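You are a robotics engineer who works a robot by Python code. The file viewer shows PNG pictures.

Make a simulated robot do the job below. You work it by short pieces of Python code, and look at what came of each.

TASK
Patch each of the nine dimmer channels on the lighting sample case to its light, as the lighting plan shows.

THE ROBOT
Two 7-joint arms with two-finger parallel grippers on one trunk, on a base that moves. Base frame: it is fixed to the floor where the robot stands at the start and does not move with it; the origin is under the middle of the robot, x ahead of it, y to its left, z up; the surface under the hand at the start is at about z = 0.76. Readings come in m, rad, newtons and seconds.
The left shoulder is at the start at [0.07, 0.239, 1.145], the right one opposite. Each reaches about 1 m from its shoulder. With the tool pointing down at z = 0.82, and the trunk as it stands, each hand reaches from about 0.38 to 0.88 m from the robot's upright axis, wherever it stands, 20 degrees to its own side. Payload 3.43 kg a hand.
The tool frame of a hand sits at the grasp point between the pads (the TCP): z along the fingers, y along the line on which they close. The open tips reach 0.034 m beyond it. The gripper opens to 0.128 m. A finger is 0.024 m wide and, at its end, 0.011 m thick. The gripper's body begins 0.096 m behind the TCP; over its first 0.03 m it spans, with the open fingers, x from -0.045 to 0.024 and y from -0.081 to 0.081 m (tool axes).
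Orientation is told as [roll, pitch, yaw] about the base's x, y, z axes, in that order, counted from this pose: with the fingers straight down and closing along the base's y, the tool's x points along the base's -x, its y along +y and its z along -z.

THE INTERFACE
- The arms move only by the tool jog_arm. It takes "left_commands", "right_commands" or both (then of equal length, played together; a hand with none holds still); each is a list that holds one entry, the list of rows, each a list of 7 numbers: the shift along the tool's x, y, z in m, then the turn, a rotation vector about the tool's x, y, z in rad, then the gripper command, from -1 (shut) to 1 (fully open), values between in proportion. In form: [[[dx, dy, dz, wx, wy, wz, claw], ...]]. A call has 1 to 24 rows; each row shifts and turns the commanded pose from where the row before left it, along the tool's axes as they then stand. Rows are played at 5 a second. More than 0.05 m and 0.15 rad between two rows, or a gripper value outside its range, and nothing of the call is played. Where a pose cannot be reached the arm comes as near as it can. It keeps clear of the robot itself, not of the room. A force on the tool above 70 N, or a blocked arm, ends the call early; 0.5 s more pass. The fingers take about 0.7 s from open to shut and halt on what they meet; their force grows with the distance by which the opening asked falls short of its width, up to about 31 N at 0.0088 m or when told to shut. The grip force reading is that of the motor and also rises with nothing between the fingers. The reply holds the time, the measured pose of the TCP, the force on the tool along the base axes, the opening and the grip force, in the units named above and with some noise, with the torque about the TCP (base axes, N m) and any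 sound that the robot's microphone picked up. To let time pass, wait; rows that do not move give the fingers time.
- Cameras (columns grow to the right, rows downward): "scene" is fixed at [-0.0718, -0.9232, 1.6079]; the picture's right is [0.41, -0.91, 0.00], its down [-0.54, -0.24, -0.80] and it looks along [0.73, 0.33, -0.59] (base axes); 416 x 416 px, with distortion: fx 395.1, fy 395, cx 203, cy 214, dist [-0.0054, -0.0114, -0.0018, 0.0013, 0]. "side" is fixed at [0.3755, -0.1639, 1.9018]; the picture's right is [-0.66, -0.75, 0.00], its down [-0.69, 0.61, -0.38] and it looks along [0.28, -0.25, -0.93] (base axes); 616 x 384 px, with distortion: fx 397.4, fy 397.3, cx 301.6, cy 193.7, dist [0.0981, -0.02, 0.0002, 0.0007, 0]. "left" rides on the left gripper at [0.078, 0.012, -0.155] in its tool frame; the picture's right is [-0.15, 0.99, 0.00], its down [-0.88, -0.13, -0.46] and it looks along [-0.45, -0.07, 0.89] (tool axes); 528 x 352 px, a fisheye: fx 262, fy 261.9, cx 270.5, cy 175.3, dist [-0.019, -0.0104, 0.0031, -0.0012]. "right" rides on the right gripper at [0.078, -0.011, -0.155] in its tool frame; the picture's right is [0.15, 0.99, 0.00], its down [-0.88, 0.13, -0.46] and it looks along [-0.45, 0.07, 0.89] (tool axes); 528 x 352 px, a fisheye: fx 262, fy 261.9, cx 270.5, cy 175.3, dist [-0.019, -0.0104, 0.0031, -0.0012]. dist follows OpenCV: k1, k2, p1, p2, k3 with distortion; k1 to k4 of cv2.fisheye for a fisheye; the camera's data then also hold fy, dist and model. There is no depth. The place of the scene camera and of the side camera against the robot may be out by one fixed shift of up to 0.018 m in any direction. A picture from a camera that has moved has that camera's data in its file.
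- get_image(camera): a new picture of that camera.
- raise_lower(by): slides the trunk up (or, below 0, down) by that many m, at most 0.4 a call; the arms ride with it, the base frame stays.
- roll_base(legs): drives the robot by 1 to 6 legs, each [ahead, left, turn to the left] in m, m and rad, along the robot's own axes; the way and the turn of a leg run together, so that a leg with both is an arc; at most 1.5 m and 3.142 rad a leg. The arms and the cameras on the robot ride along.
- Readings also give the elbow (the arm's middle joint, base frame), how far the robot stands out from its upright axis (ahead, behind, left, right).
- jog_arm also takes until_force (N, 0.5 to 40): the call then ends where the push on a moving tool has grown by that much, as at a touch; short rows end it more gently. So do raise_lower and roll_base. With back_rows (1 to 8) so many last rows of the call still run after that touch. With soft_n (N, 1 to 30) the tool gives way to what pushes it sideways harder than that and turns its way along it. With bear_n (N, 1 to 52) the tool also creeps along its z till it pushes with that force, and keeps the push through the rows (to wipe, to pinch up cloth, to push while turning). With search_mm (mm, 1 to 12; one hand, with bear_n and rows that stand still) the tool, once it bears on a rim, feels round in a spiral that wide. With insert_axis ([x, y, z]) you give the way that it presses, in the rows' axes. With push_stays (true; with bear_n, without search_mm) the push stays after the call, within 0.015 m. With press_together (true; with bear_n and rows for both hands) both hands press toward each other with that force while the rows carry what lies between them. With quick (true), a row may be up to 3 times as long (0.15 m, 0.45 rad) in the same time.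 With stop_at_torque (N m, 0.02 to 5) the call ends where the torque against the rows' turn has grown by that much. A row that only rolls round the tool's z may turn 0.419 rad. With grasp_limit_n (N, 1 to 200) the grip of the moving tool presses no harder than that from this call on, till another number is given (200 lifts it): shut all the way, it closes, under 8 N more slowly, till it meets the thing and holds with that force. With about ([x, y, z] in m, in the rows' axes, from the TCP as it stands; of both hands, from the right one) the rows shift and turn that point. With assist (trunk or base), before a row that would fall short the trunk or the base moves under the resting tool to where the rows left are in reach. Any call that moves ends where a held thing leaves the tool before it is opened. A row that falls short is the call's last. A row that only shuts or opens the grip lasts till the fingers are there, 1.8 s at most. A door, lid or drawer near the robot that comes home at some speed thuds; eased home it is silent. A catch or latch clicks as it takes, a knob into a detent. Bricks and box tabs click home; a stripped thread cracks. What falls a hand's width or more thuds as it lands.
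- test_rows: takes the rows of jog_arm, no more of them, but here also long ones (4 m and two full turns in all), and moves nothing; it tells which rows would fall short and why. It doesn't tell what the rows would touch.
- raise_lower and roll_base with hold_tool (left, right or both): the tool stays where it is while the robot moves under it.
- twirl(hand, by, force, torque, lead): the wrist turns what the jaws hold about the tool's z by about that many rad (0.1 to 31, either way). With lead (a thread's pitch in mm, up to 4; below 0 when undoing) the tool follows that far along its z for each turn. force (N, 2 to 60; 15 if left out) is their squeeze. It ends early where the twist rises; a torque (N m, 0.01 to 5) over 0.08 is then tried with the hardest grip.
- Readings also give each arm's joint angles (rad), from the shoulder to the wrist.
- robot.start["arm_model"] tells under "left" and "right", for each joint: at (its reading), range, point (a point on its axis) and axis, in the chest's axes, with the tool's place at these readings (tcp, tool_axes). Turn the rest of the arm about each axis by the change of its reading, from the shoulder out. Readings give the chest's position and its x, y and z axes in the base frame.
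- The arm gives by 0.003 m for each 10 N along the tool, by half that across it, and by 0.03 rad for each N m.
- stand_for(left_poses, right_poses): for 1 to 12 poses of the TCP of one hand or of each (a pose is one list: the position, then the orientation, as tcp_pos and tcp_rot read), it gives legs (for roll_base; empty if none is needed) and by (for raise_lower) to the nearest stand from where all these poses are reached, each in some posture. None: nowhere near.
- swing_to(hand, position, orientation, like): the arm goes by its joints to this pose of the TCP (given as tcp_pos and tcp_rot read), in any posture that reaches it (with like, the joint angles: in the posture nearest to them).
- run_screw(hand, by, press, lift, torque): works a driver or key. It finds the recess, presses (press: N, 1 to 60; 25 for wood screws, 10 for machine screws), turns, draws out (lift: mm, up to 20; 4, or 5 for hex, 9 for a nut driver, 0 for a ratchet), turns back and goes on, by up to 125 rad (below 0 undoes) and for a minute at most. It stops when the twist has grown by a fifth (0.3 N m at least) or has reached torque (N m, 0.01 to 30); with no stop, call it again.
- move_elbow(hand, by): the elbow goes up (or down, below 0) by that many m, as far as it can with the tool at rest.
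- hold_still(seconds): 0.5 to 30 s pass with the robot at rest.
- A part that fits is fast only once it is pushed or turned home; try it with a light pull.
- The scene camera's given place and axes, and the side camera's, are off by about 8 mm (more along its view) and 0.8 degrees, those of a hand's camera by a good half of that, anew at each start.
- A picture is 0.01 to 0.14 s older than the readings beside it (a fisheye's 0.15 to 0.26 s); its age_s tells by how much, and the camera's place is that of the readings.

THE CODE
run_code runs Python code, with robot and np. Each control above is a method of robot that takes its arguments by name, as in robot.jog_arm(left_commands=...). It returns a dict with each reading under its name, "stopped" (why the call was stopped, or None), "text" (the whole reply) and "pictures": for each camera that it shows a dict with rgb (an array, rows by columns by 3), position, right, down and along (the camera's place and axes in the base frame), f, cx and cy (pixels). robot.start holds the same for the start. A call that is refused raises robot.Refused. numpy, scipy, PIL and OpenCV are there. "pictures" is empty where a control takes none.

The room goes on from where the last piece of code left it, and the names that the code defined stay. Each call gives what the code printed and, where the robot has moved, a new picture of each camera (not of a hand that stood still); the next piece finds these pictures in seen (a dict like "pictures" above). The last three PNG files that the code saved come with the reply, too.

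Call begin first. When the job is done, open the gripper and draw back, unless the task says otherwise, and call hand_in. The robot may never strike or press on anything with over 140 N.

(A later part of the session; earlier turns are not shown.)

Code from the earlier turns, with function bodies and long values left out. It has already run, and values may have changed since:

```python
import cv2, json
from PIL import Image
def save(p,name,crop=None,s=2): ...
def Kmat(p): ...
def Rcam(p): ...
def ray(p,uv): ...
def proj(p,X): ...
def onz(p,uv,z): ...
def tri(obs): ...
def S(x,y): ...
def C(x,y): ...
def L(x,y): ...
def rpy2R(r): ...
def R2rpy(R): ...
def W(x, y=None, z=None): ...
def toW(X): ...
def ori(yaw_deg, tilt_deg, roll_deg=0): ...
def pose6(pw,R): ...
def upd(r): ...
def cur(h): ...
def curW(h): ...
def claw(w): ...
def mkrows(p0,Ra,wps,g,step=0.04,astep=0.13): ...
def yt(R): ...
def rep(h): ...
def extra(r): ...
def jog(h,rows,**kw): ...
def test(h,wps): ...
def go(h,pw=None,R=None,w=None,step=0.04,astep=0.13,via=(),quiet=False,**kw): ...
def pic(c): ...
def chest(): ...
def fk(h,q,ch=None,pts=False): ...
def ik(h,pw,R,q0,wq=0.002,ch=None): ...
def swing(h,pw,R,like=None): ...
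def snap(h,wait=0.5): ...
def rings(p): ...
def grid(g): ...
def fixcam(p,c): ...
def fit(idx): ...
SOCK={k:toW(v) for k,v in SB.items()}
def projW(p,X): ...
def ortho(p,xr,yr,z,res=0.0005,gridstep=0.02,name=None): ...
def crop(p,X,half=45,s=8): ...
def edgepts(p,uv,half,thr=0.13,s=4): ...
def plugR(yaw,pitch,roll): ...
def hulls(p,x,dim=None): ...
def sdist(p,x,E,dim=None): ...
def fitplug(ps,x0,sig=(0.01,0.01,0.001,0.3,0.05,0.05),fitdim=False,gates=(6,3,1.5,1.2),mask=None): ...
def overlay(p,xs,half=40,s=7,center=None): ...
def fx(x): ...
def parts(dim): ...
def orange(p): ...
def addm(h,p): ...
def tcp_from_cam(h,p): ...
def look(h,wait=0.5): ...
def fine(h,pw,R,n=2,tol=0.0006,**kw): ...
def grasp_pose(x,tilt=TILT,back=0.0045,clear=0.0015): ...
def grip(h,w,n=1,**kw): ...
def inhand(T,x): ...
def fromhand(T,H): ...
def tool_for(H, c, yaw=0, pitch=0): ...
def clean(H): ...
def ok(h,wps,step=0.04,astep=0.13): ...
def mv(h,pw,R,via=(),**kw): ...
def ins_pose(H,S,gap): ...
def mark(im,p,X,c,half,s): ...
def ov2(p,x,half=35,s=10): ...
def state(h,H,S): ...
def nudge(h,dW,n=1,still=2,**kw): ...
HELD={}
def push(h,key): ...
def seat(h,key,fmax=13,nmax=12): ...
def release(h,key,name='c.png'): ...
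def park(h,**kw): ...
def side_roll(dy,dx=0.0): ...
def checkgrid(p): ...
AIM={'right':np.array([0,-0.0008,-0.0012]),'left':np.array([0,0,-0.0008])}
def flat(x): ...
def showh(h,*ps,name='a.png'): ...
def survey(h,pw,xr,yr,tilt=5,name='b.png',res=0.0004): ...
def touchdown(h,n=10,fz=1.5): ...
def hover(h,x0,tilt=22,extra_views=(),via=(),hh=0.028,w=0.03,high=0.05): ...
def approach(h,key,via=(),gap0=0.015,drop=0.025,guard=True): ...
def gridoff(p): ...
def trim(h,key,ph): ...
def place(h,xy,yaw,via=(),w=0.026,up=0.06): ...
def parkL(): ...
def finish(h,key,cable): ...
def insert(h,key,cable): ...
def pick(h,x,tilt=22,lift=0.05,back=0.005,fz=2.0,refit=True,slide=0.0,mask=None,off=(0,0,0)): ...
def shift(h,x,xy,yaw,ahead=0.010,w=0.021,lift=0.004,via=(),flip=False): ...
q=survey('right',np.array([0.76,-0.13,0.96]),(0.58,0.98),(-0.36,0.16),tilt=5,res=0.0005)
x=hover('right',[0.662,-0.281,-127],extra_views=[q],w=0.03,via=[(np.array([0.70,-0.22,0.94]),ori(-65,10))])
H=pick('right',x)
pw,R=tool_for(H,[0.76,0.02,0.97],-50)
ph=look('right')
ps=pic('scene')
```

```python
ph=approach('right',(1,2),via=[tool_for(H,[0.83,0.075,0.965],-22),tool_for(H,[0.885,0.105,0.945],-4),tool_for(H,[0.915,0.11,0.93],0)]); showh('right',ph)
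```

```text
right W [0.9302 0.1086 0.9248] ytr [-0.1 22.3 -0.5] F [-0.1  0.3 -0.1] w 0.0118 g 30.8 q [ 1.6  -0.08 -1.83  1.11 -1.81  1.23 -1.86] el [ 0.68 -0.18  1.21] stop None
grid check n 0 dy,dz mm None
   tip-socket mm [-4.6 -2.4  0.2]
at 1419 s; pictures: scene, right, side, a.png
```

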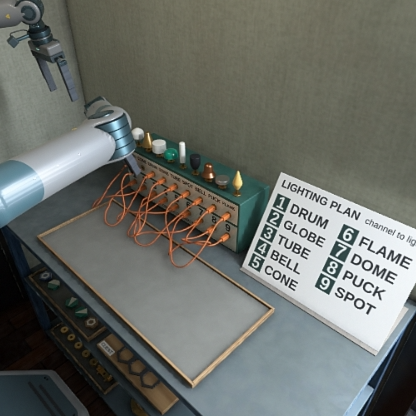

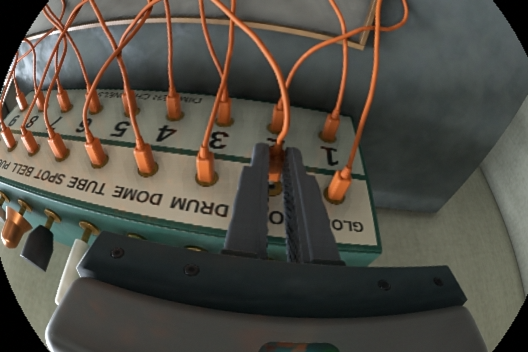

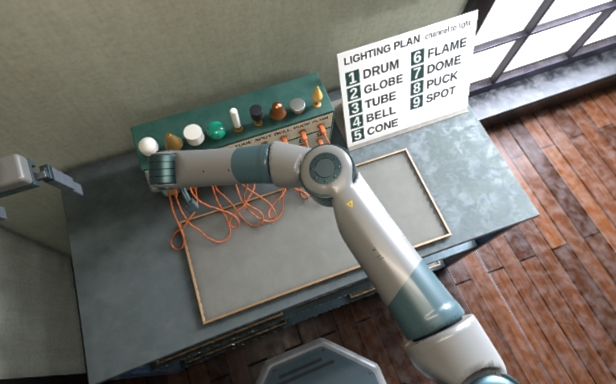

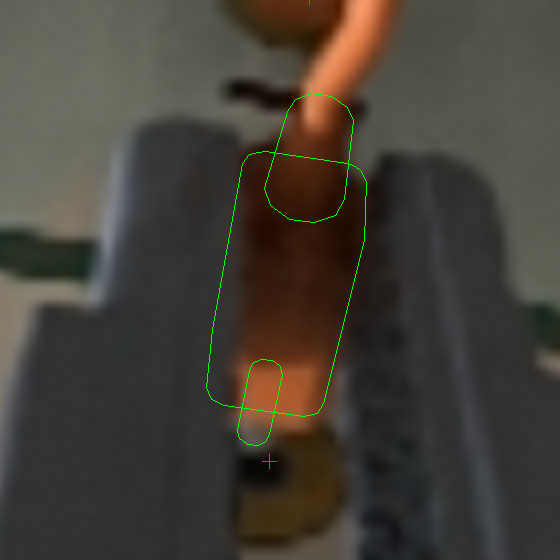

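```python
nudge('right',[0,0.001,0],still=3); p1=look('right'); showh('right',p1)
r=insert('right',(1,2),'D'); print(r)
```

```text
>> stopped in row 6 (right hand): the force on the tool changed by as much as was asked; the commanded pose now lies on the row's line, as far along as the tool got
   tip-socket mm [ 0.7 -1.1 -0.9] F [0.6 1.  2.3] Tq [ 0.05 -0.12  0.03] w 0.0118
   tip-socket mm [ 1.9 -1.6 -0.8] F [-3.3  0.3  1.8] Tq [0.   0.04 0.05] w 0.0118
   tip-socket mm [ 2.4 -1.5 -0.8] F [-3.7 -0.6  1.8] Tq [-0.04  0.07 -0.06] w 0.0118
   tip-socket mm [ 1.9  0.7 -0.7] F [-5.7 -0.7  1.7] Tq [-0.03  0.08 -0.04] w 0.0118
   tip-socket mm [ 3.8 -0.4 -1. ] F [-8.1 -0.1  2. ] Tq [-0.01  0.12 -0.02] w 0.0118
   tip-socket mm [ 4.1 -0.4 -1. ] F [-8.3 -0.2  2.3] Tq [-0.02  0.14 -0.03] w 0.0118
   tip-socket mm [ 3.4 -1.  -0.9] F [-9.6 -1.2  2.2] Tq [-0.02  0.2  -0.05] w 0.0118
  >> heard: snap
   tip-socket mm [ 6.8 -0.4 -1.1] F [-8.6  0.5  2.5] Tq [-0.    0.15  0.03] w 0.0118
   tip-socket mm [ 8.1 -1.5 -0.8] F [-8.4  0.2  0.7] Tq [ 0.    0.22 -0.01] w 0.0118
   tip-socket mm [ 8.4 -1.5 -0.9] F [-9.6 -0.3  0.9] Tq [-0.02  0.3   0.05] w 0.0118
   tip-socket mm [ 8.3 -1.  -1.8] F [-12.2  -0.8   0.4] Tq [-0.01  0.36 -0.03] w 0.0118
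   tip-socket mm [ 7.9 -0.1 -1. ] F [-16.2  -1.5   2. ] Tq [-0.03  0.51 -0.04] w 0.0118
  seated plug [ 1.4 -0.9  0. ] [ -0.5   9.7 -17.5] 0.42
True
at 1441 s; pictures: scene, right, side, a.png, c.png
```

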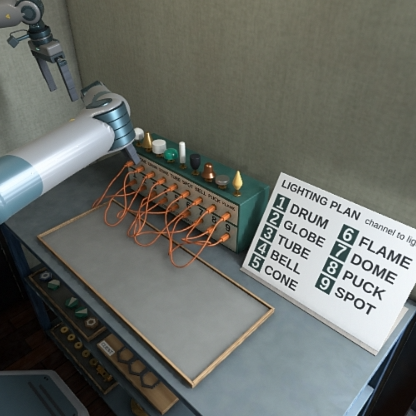

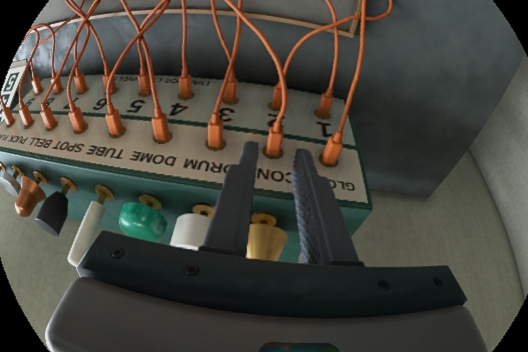

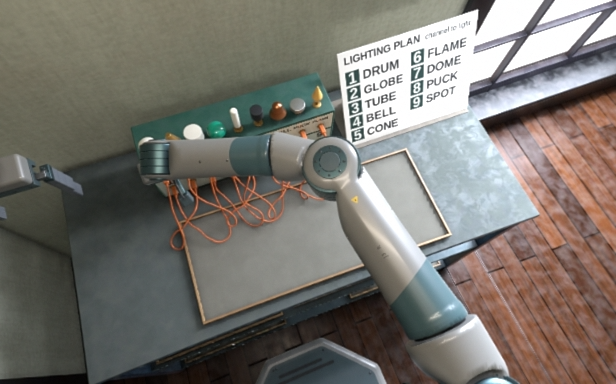

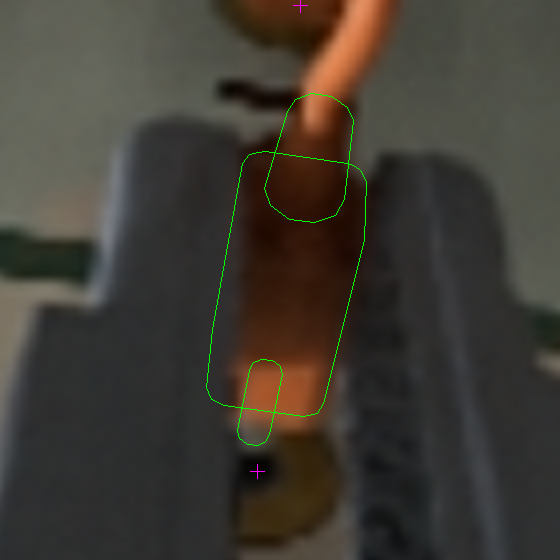

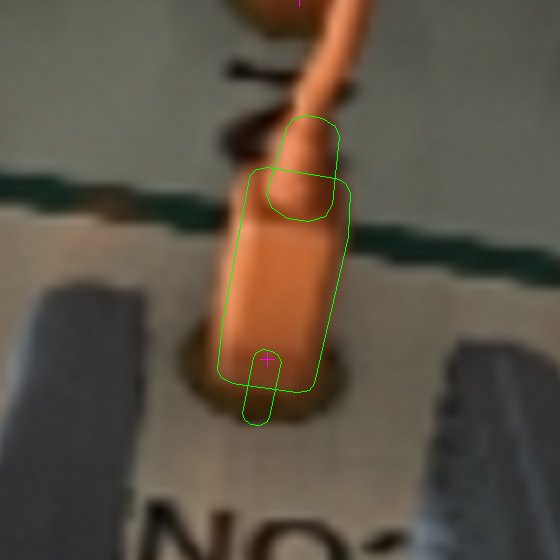

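```python
go('right',curW('right')+[-0.04,0,0.06],step=0.02,quiet=True); rep('right')
V=[]
mv('right',np.array([0.82,0.08,1.03]),ori(-90,0),via=[(np.array([0.82,0.09,1.02]),ori(-40,10))],w=0.0,quiet=True)
for y in (0.09,-0.07,-0.23):
    mv('right',np.array([0.905,y,1.0]),ori(-90,0),quiet=True); V.append(look('right')); rep('right')
Image.fromarray(np.vstack([cv2.resize(v['rgb'],None,fx=2,fy=2,interpolation=cv2.INTER_CUBIC)[0:520,330:1056] for v in V])).save('a.png')
```

```text
right W [0.8874 0.1093 1.0293] ytr [ 0.1 22.1 -0.4] F [-0.2  0.2 -0.5] w 0.0281 g 0.1 q [ 1.76 -0.02 -1.75  1.31 -1.72  1.36 -1.77] el [ 0.67 -0.21  1.29] stop None
right W [0.9035 0.0927 0.9987] ytr [-89.7   0.2   0.3] F [0.7 0.7 0. ] w 0.0 g 24.3 q [ 1.66 -0.12 -1.67  0.83 -1.44  1.54 -0.62] el [ 0.67 -0.17  1.24] stop None
right W [ 0.906  -0.0716  1.0004] ytr [-90.1   0.    0.1] F [ 0.3 -0.1  0.4] w 0.0 g 24.4 q [ 1.67  0.27 -1.68  1.21 -1.46  1.53 -0.62] el [ 0.67 -0.33  1.25] stop None
right W [ 0.9035 -0.2314  1.0035] ytr [-90.2  -0.1  -0.2] F [-0.2 -0.1 -0.2] w 0.0 g 24.7 q [ 1.7   0.56 -1.7   1.32 -1.44  1.53 -0.79] el [ 0.64 -0.45  1.25] stop None
at 1451 s; pictures: scene, right, side, a.png
```

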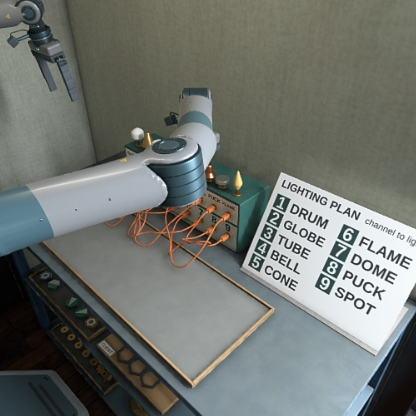

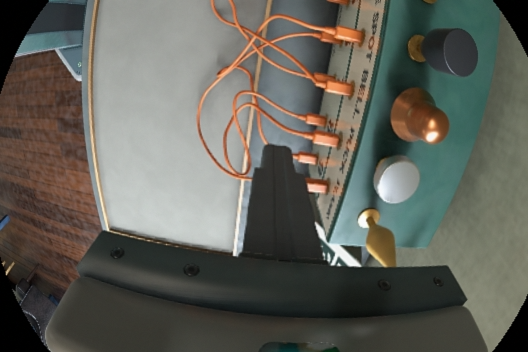

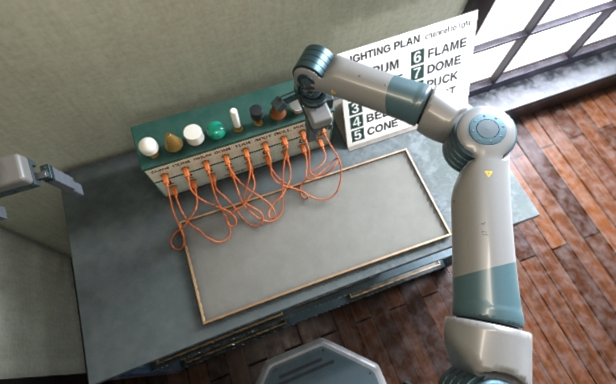

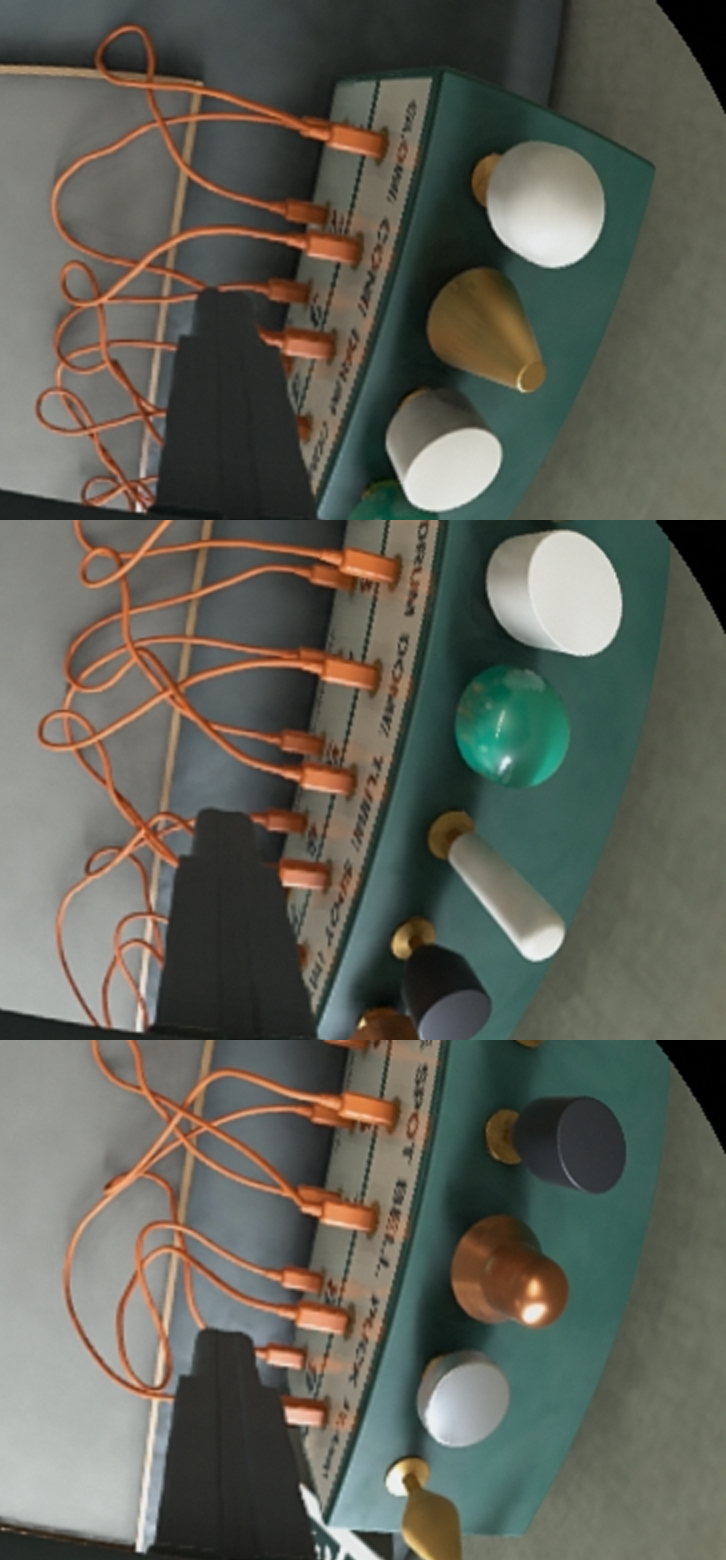

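```python
VV={2:V[0],5:V[1],8:V[2]}
for c,y in ((9,-0.265),(7,-0.192),(6,-0.135),(4,-0.021),(3,0.036),(1,0.135)):
    try:
        mv('right',np.array([0.905 if c>1 else 0.89,y,1.0]),ori(-90,0),quiet=True); VV[c]=look('right')
    except Exception as e: print(c,e)
rep('right')
rows=[]
for r in (1,0):
    ims=[]
    for c in range(1,10):
        S=SOCK[(r,c)]; v=VV.get(c,VV[2])
        im=ortho(v,(0.925,0.99),(S[1]-0.017,S[1]+0.017),S[2],0.0002,0).copy()
        for X in (0.9748,0.9488):
            vv=int(round((0.99-X)/0.0002)); cv2.line(im,(0,vv),(22,vv),(0,255,0),1); cv2.line(im,(im.shape[1]-22,vv),(im.shape[1],vv),(0,255,0),1)
        cv2.putText(im,('U' if r else 'L')+str(c),(4,18),0,0.6,(255,255,0),2)
        ims.append(cv2.resize(im,(170,325)))
    rows.append(np.hstack(ims))
Image.fromarray(np.vstack(rows)).save('b.png')
```

```text
right W [0.8909 0.1349 1.0003] ytr [-90.2  -0.7  -0. ] F [-0.3  0.2  0.4] w 0.0 g 24.2 q [ 1.67 -0.2  -1.67  0.75 -1.42  1.55 -0.6 ] el [ 0.66 -0.13  1.24] stop None
at 1461 s; pictures: scene, right, side, b.png
```

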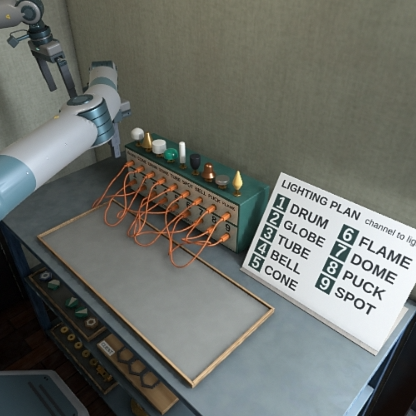

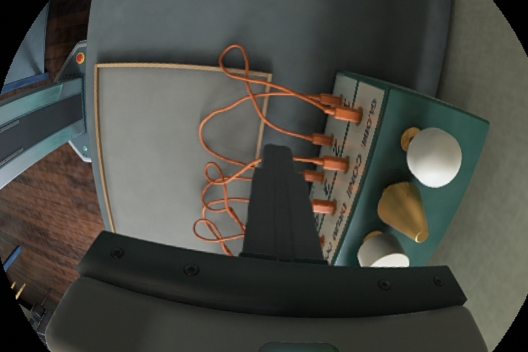

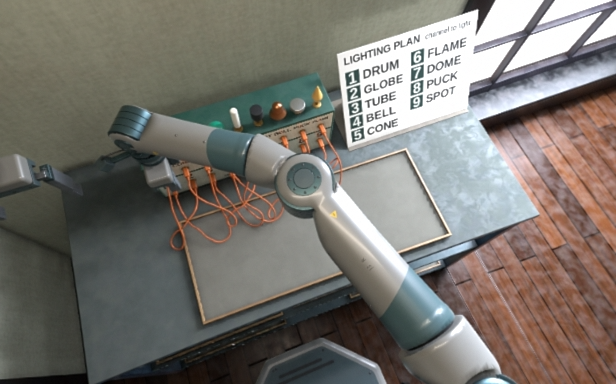

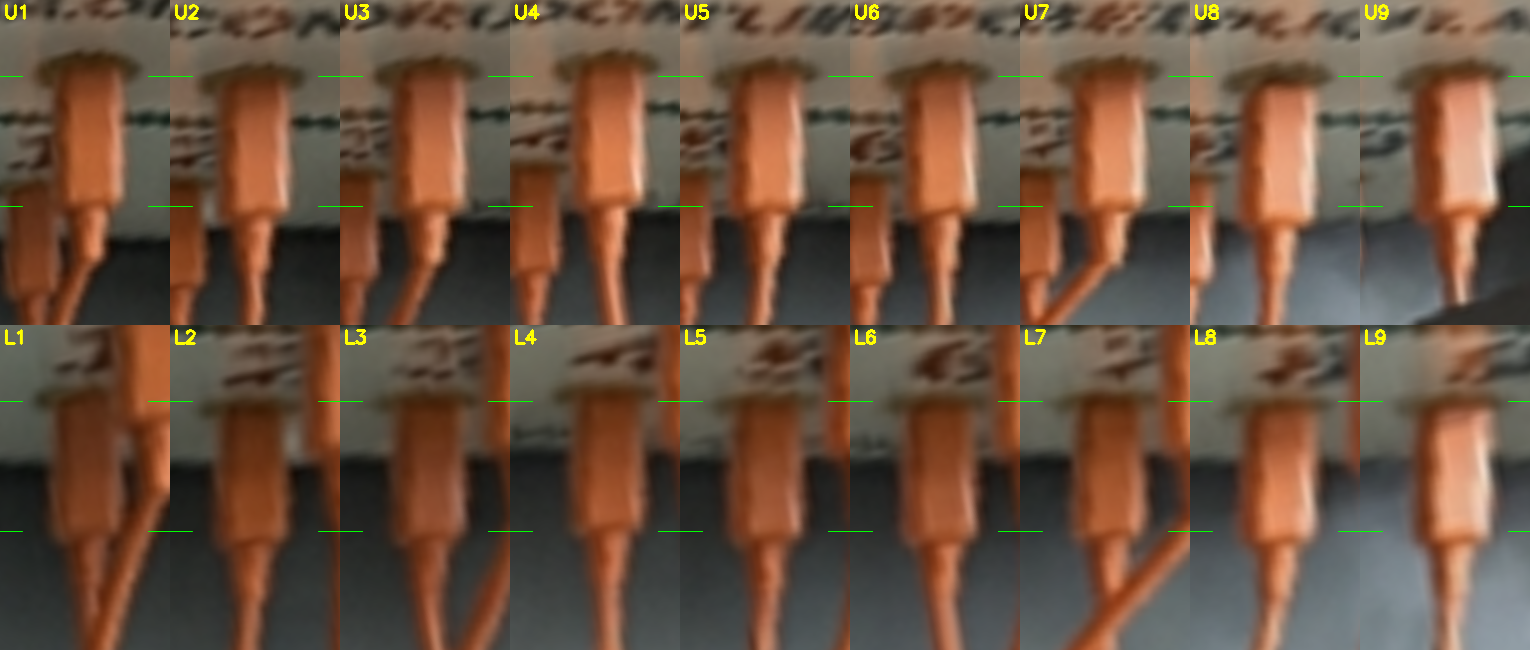

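```python
ims=[ortho(VV[k],(0.93,0.99),(-0.305,-0.155),0.8946,0.00015,0) for k in (7,8,9)]
Image.fromarray(np.vstack(ims)).save('b.png')
```

```text
at 1461 s; pictures: b.png
```

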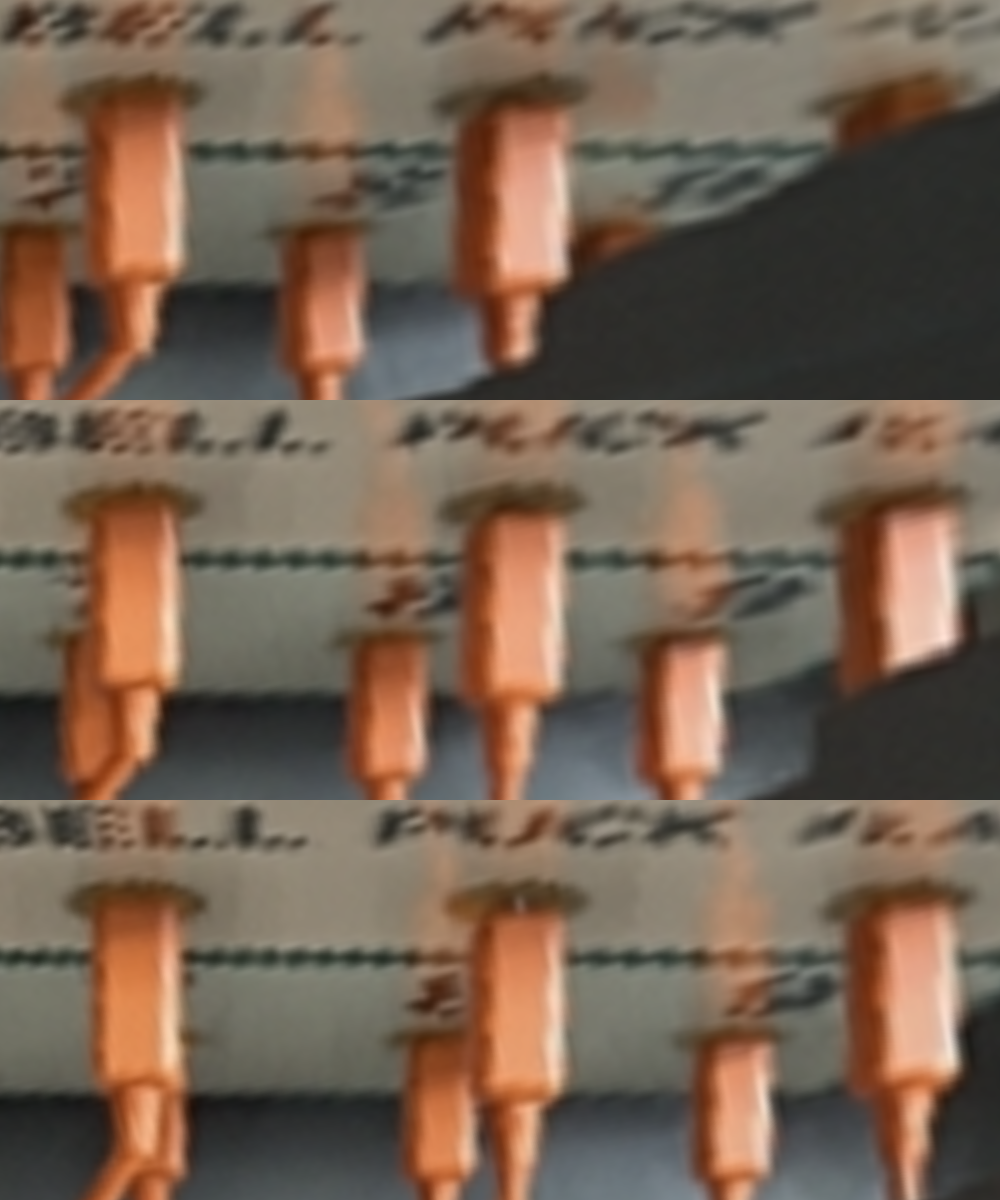

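```python
h='right'; key=(1,8)
Hs=(np.array([-0.003,0.0,0.0336]),H[1]); print(H, AIM[h])
pw,R=ins_pose(Hs,SOCK[key]+AIM[h],-0.008); print(pw)
mv(h,pw+[-0.02,0,0.045],R,via=[(np.array([0.83,0.08,1.03]),ori(-80,0)),(np.array([0.83,-0.10,1.03]),ori(-30,12)),(pw+[-0.05,0,0.08],R)],w=0.028,quiet=True)
p=look(h); rep(h)
xs=np.r_[SOCK[key]-[0.015,0,0],0,0,0]
Image.fromarray(ov2(p,xs,45,8)).save('a.png')
```

```text
(array([-0.0043,  0.    ,  0.0342]), array([[-0.926 ,  0.    , -0.3776],
       [ 0.    ,  1.    ,  0.    ],
       [ 0.3776,  0.    , -0.926 ]])) [ 0.     -0.0006 -0.0006]
[ 0.9443 -0.2319  0.924 ]
right W [ 0.9221 -0.2314  0.9714] ytr [ 0.2 22.4 -0.2] F [0.6 0.2 0.1] w 0.0282 g 0.1 q [ 1.68  0.67 -1.77  1.65 -1.84  1.23 -2.09] el [ 0.61 -0.49  1.23] stop None
at 1466 s; pictures: scene, right, side, a.png
```

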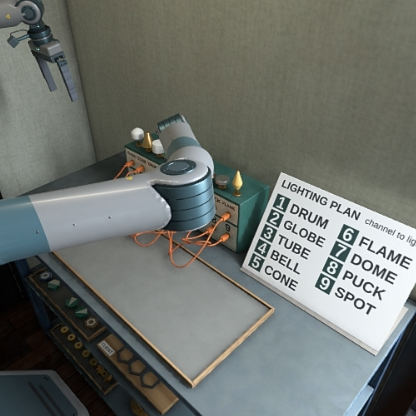

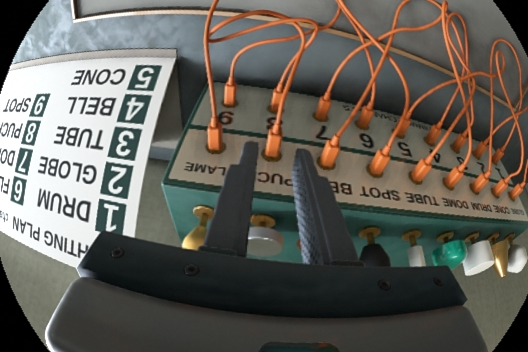

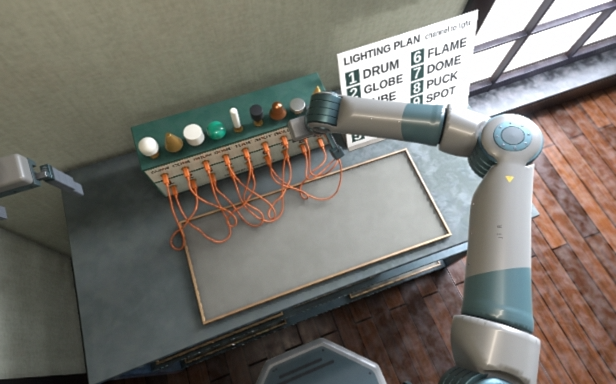

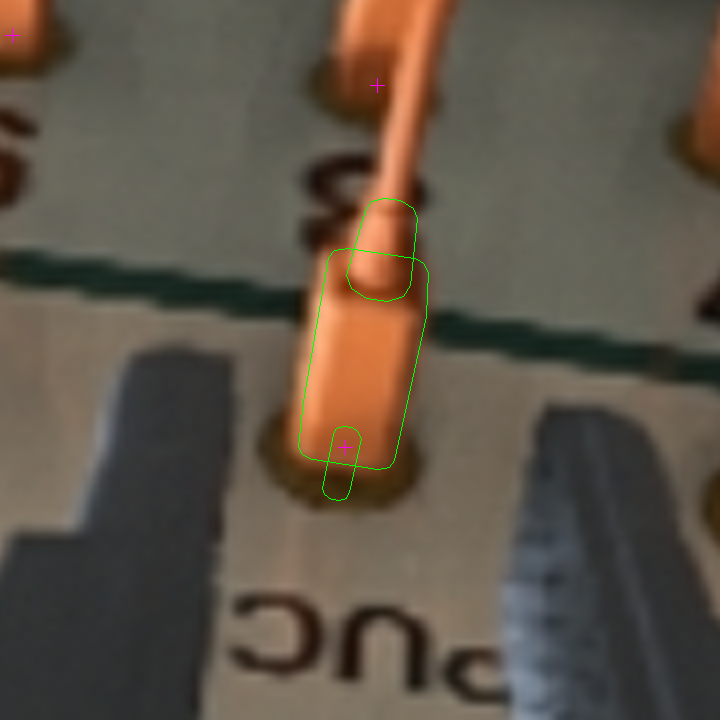

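```python
pg=pw+[-0.001,-0.0003,0]
go(h,pg,R,via=[(pg+[-0.004,0,0.015],R)],step=0.008,until_force=4,quiet=True); p=fine(h,pg,R,n=1,tol=0.001); rep(h)
xs=np.r_[SOCK[key]-[0.015,0,0],0,0,0]
x,e,n=fitplug([p],xs,sig=(0.003,0.003,0.0002,0.05,0.002,0.005),gates=(3,1.5,1.2)); print(fx(x),e,n); Hn=inhand(p['T'],x); print(Hn[0])
Image.fromarray(ov2(p,fromhand(p['T'],Hs),45,8)).save('a.png')
```

```text
right W [ 0.943  -0.2333  0.9245] ytr [-0.1 21.9 -0. ] F [0.5 0.4 0.1] w 0.0282 g 0.0 q [ 1.6   0.64 -1.78  1.54 -1.87  1.16 -2.12] el [ 0.62 -0.48  1.21] stop None
[ 0.9607 -0.2326  0.8946] ypr [ 1.4  0.  -0. ] 0.5177216718792768 [145]
[-0.0053  0.0007  0.0344]
at 1470 s; pictures: scene, right, side, a.png
```

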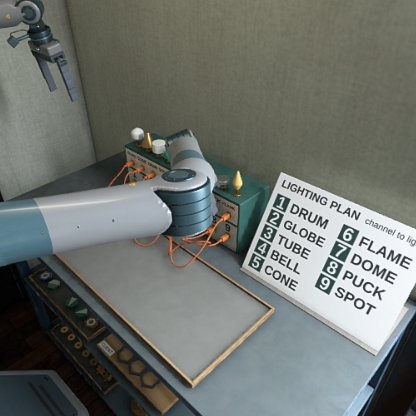

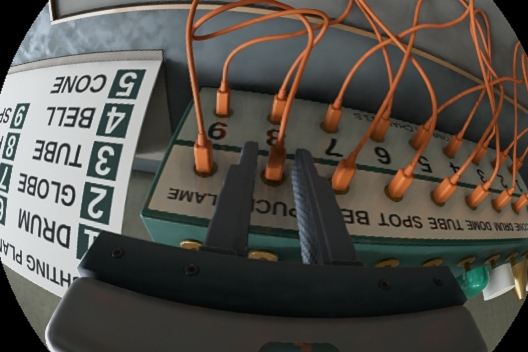

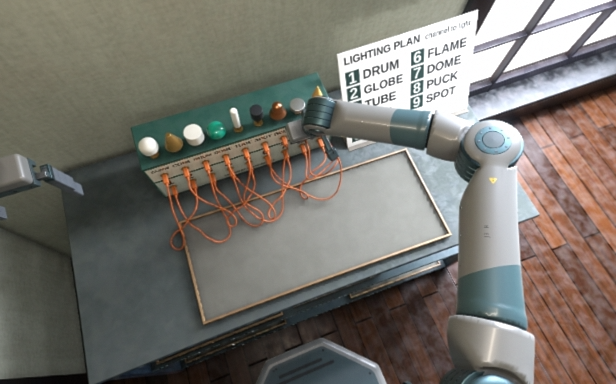

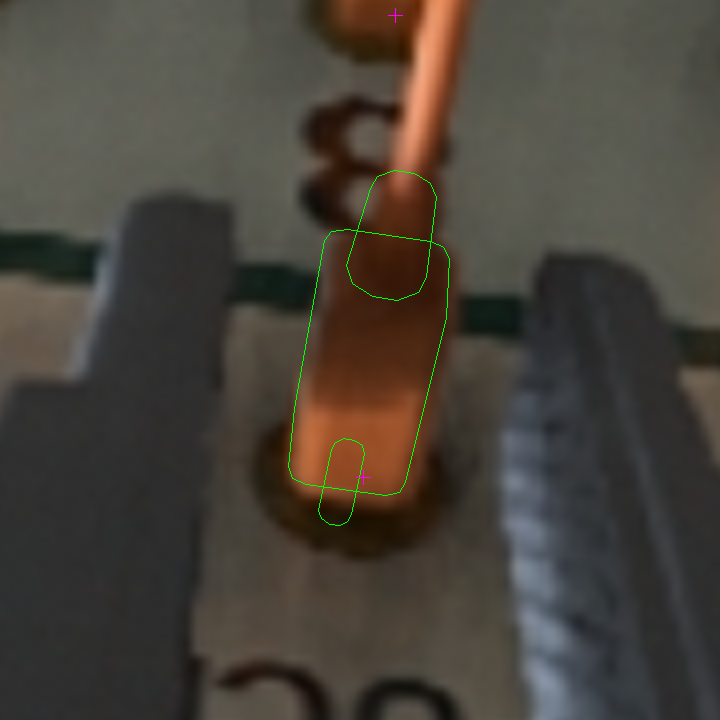

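```python
nudge(h,[0.0005,0.0007,0],still=2)
grip(h,0); rep(h)
HELD[h]=(np.array([-0.0045,0.0,0.0342]),H[1]); p,x,d=state(h,HELD[h],SOCK[key])
sn,p,x,d=seat(h,key,fmax=15,nmax=8); print(sn)
release(h,key)
```

```text
right W [ 0.9429 -0.2325  0.9234] ytr [ 0.1 22.2 -0. ] F [-0.8  0.1  0.9] w 0.0117 g 31.1 q [ 1.6   0.64 -1.78  1.55 -1.88  1.16 -2.12] el [ 0.62 -0.48  1.21] stop None
   tip-socket mm [ 7.8 -0.1 -1.2] F [-1.2  0.8 -0.1] Tq [-0.01  0.15 -0.01] w 0.0117
   tip-socket mm [ 8.6  0.  -1.1] F [-5.7  0.5 -0.5] Tq [0.05 0.23 0.  ] w 0.0117
   tip-socket mm [10.6 -0.6 -0.8] F [-8.8 -0.7  0.3] Tq [-0.05  0.28 -0.06] w 0.0117
   tip-socket mm [ 7.8 -1.7 -0.1] F [-9.7 -0.1  0.5] Tq [-0.02  0.37  0.01] w 0.0117
   tip-socket mm [ 9.7 -1.2  0. ] F [-14.2  -0.4  -0.1] Tq [-0.01  0.5   0.01] w 0.0117
   tip-socket mm [10.5 -1.  -0.6] F [-16.1  -1.6   0.3] Tq [-0.    0.58  0.01] w 0.0117
False
  seated plug [ 1.1 -2.2  0. ] [ -1.3   2.5 -13.5] 0.41
at 1483 s; pictures: scene, right, side, c.png
```

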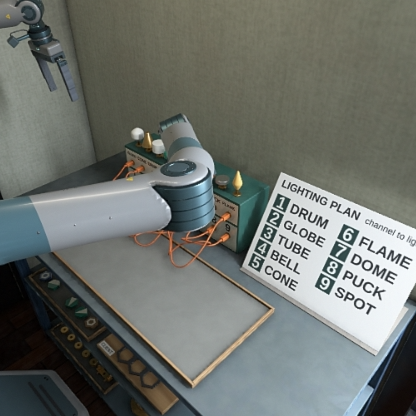

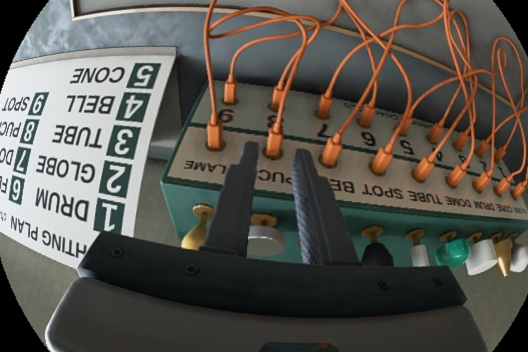

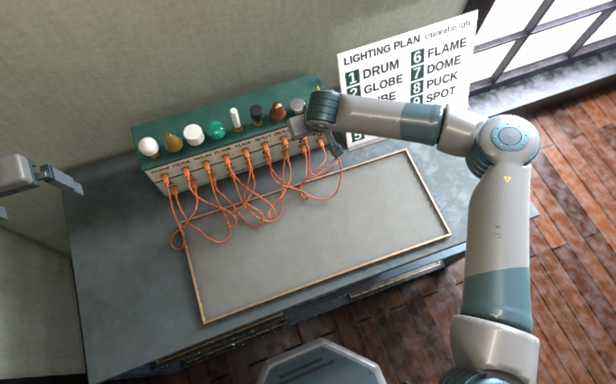

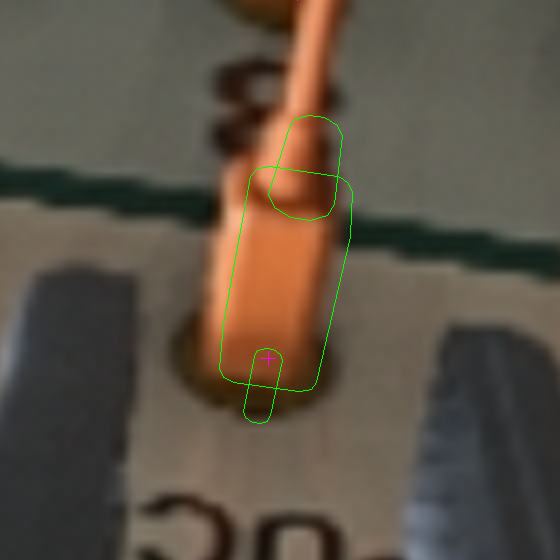

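```python
go(h,curW(h)+[-0.04,0,0.05],step=0.02,quiet=True)
mv(h,np.array([0.84,-0.22,1.02]),ori(-90,0),via=[(np.array([0.84,-0.22,1.02]),ori(-40,10))],w=0.0,quiet=True)
W2={}
for c,y in ((9,-0.265),(8,-0.231),(7,-0.192)):
    mv(h,np.array([0.905,y,1.0]),ori(-90,0),quiet=True); W2[c]=look(h)
ims=[ortho(W2[k],(0.93,0.99),(-0.305,-0.155),0.8946,0.00015,0) for k in (7,8,9)]
Image.fromarray(np.vstack(ims)).save('b.png')
```

```text
at 1492 s; pictures: scene, right, side, b.png
```

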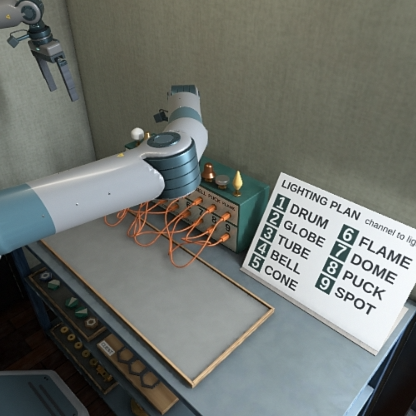

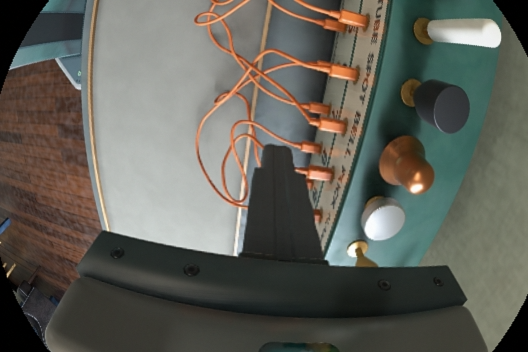

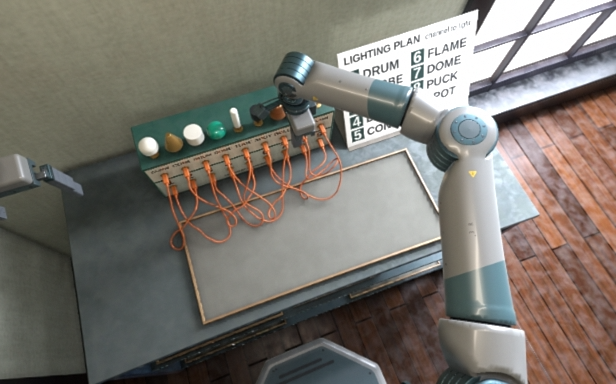

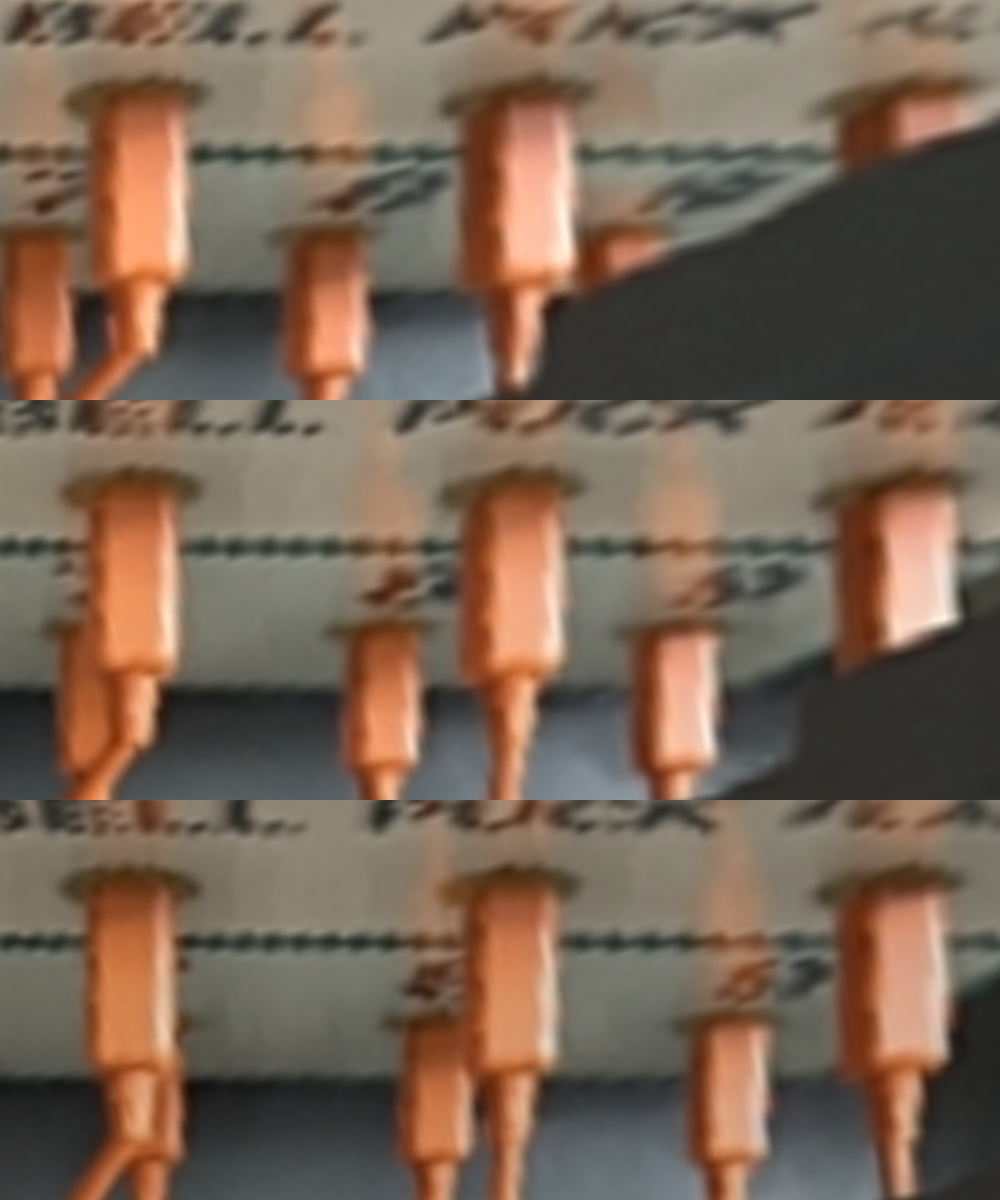

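```python
ims=[]
for k,c0 in ((1,1),(3,2),(5,4),(7,6)):
    y0=0.1676-0.057*(c0-1)
    ims.append(ortho(VV[k],(0.935,0.985),(y0-0.057*2-0.02,y0+0.02),0.8146,0.00015,0)[:, :1026])
Image.fromarray(np.vstack(ims)).save('c.png')
mv(h,np.array([0.84,-0.19,1.02]),ori(-90,0),quiet=True)
T=[]
for y in (-0.24,-0.06,0.08):
    mv(h,np.array([0.88,y,1.02]),ori(0,12),w=0.128,quiet=True); T.append(look(h))
rep(h)
Image.fromarray(ortho(T[0],(0.76,0.99),(-0.36,-0.02),0.83,0.00027,0)).save('a.png')
Image.fromarray(np.vstack([ortho(T[1],(0.75,0.99),(-0.22,0.12),0.83,0.00032,0),ortho(T[2],(0.75,0.99),(-0.10,0.24),0.83,0.00032,0)])).save('b.png')
```

```text
right W [0.8791 0.0803 1.0208] ytr [ 0.3 12.2 -0. ] F [-0.3  0.3 -0.4] w 0.128 g 0.1 q [ 1.71  0.04 -1.67  1.26 -1.61  1.45 -1.9 ] el [ 0.68 -0.23  1.26] stop None
at 1501 s; pictures: scene, right, side, c.png, a.png, b.png
```

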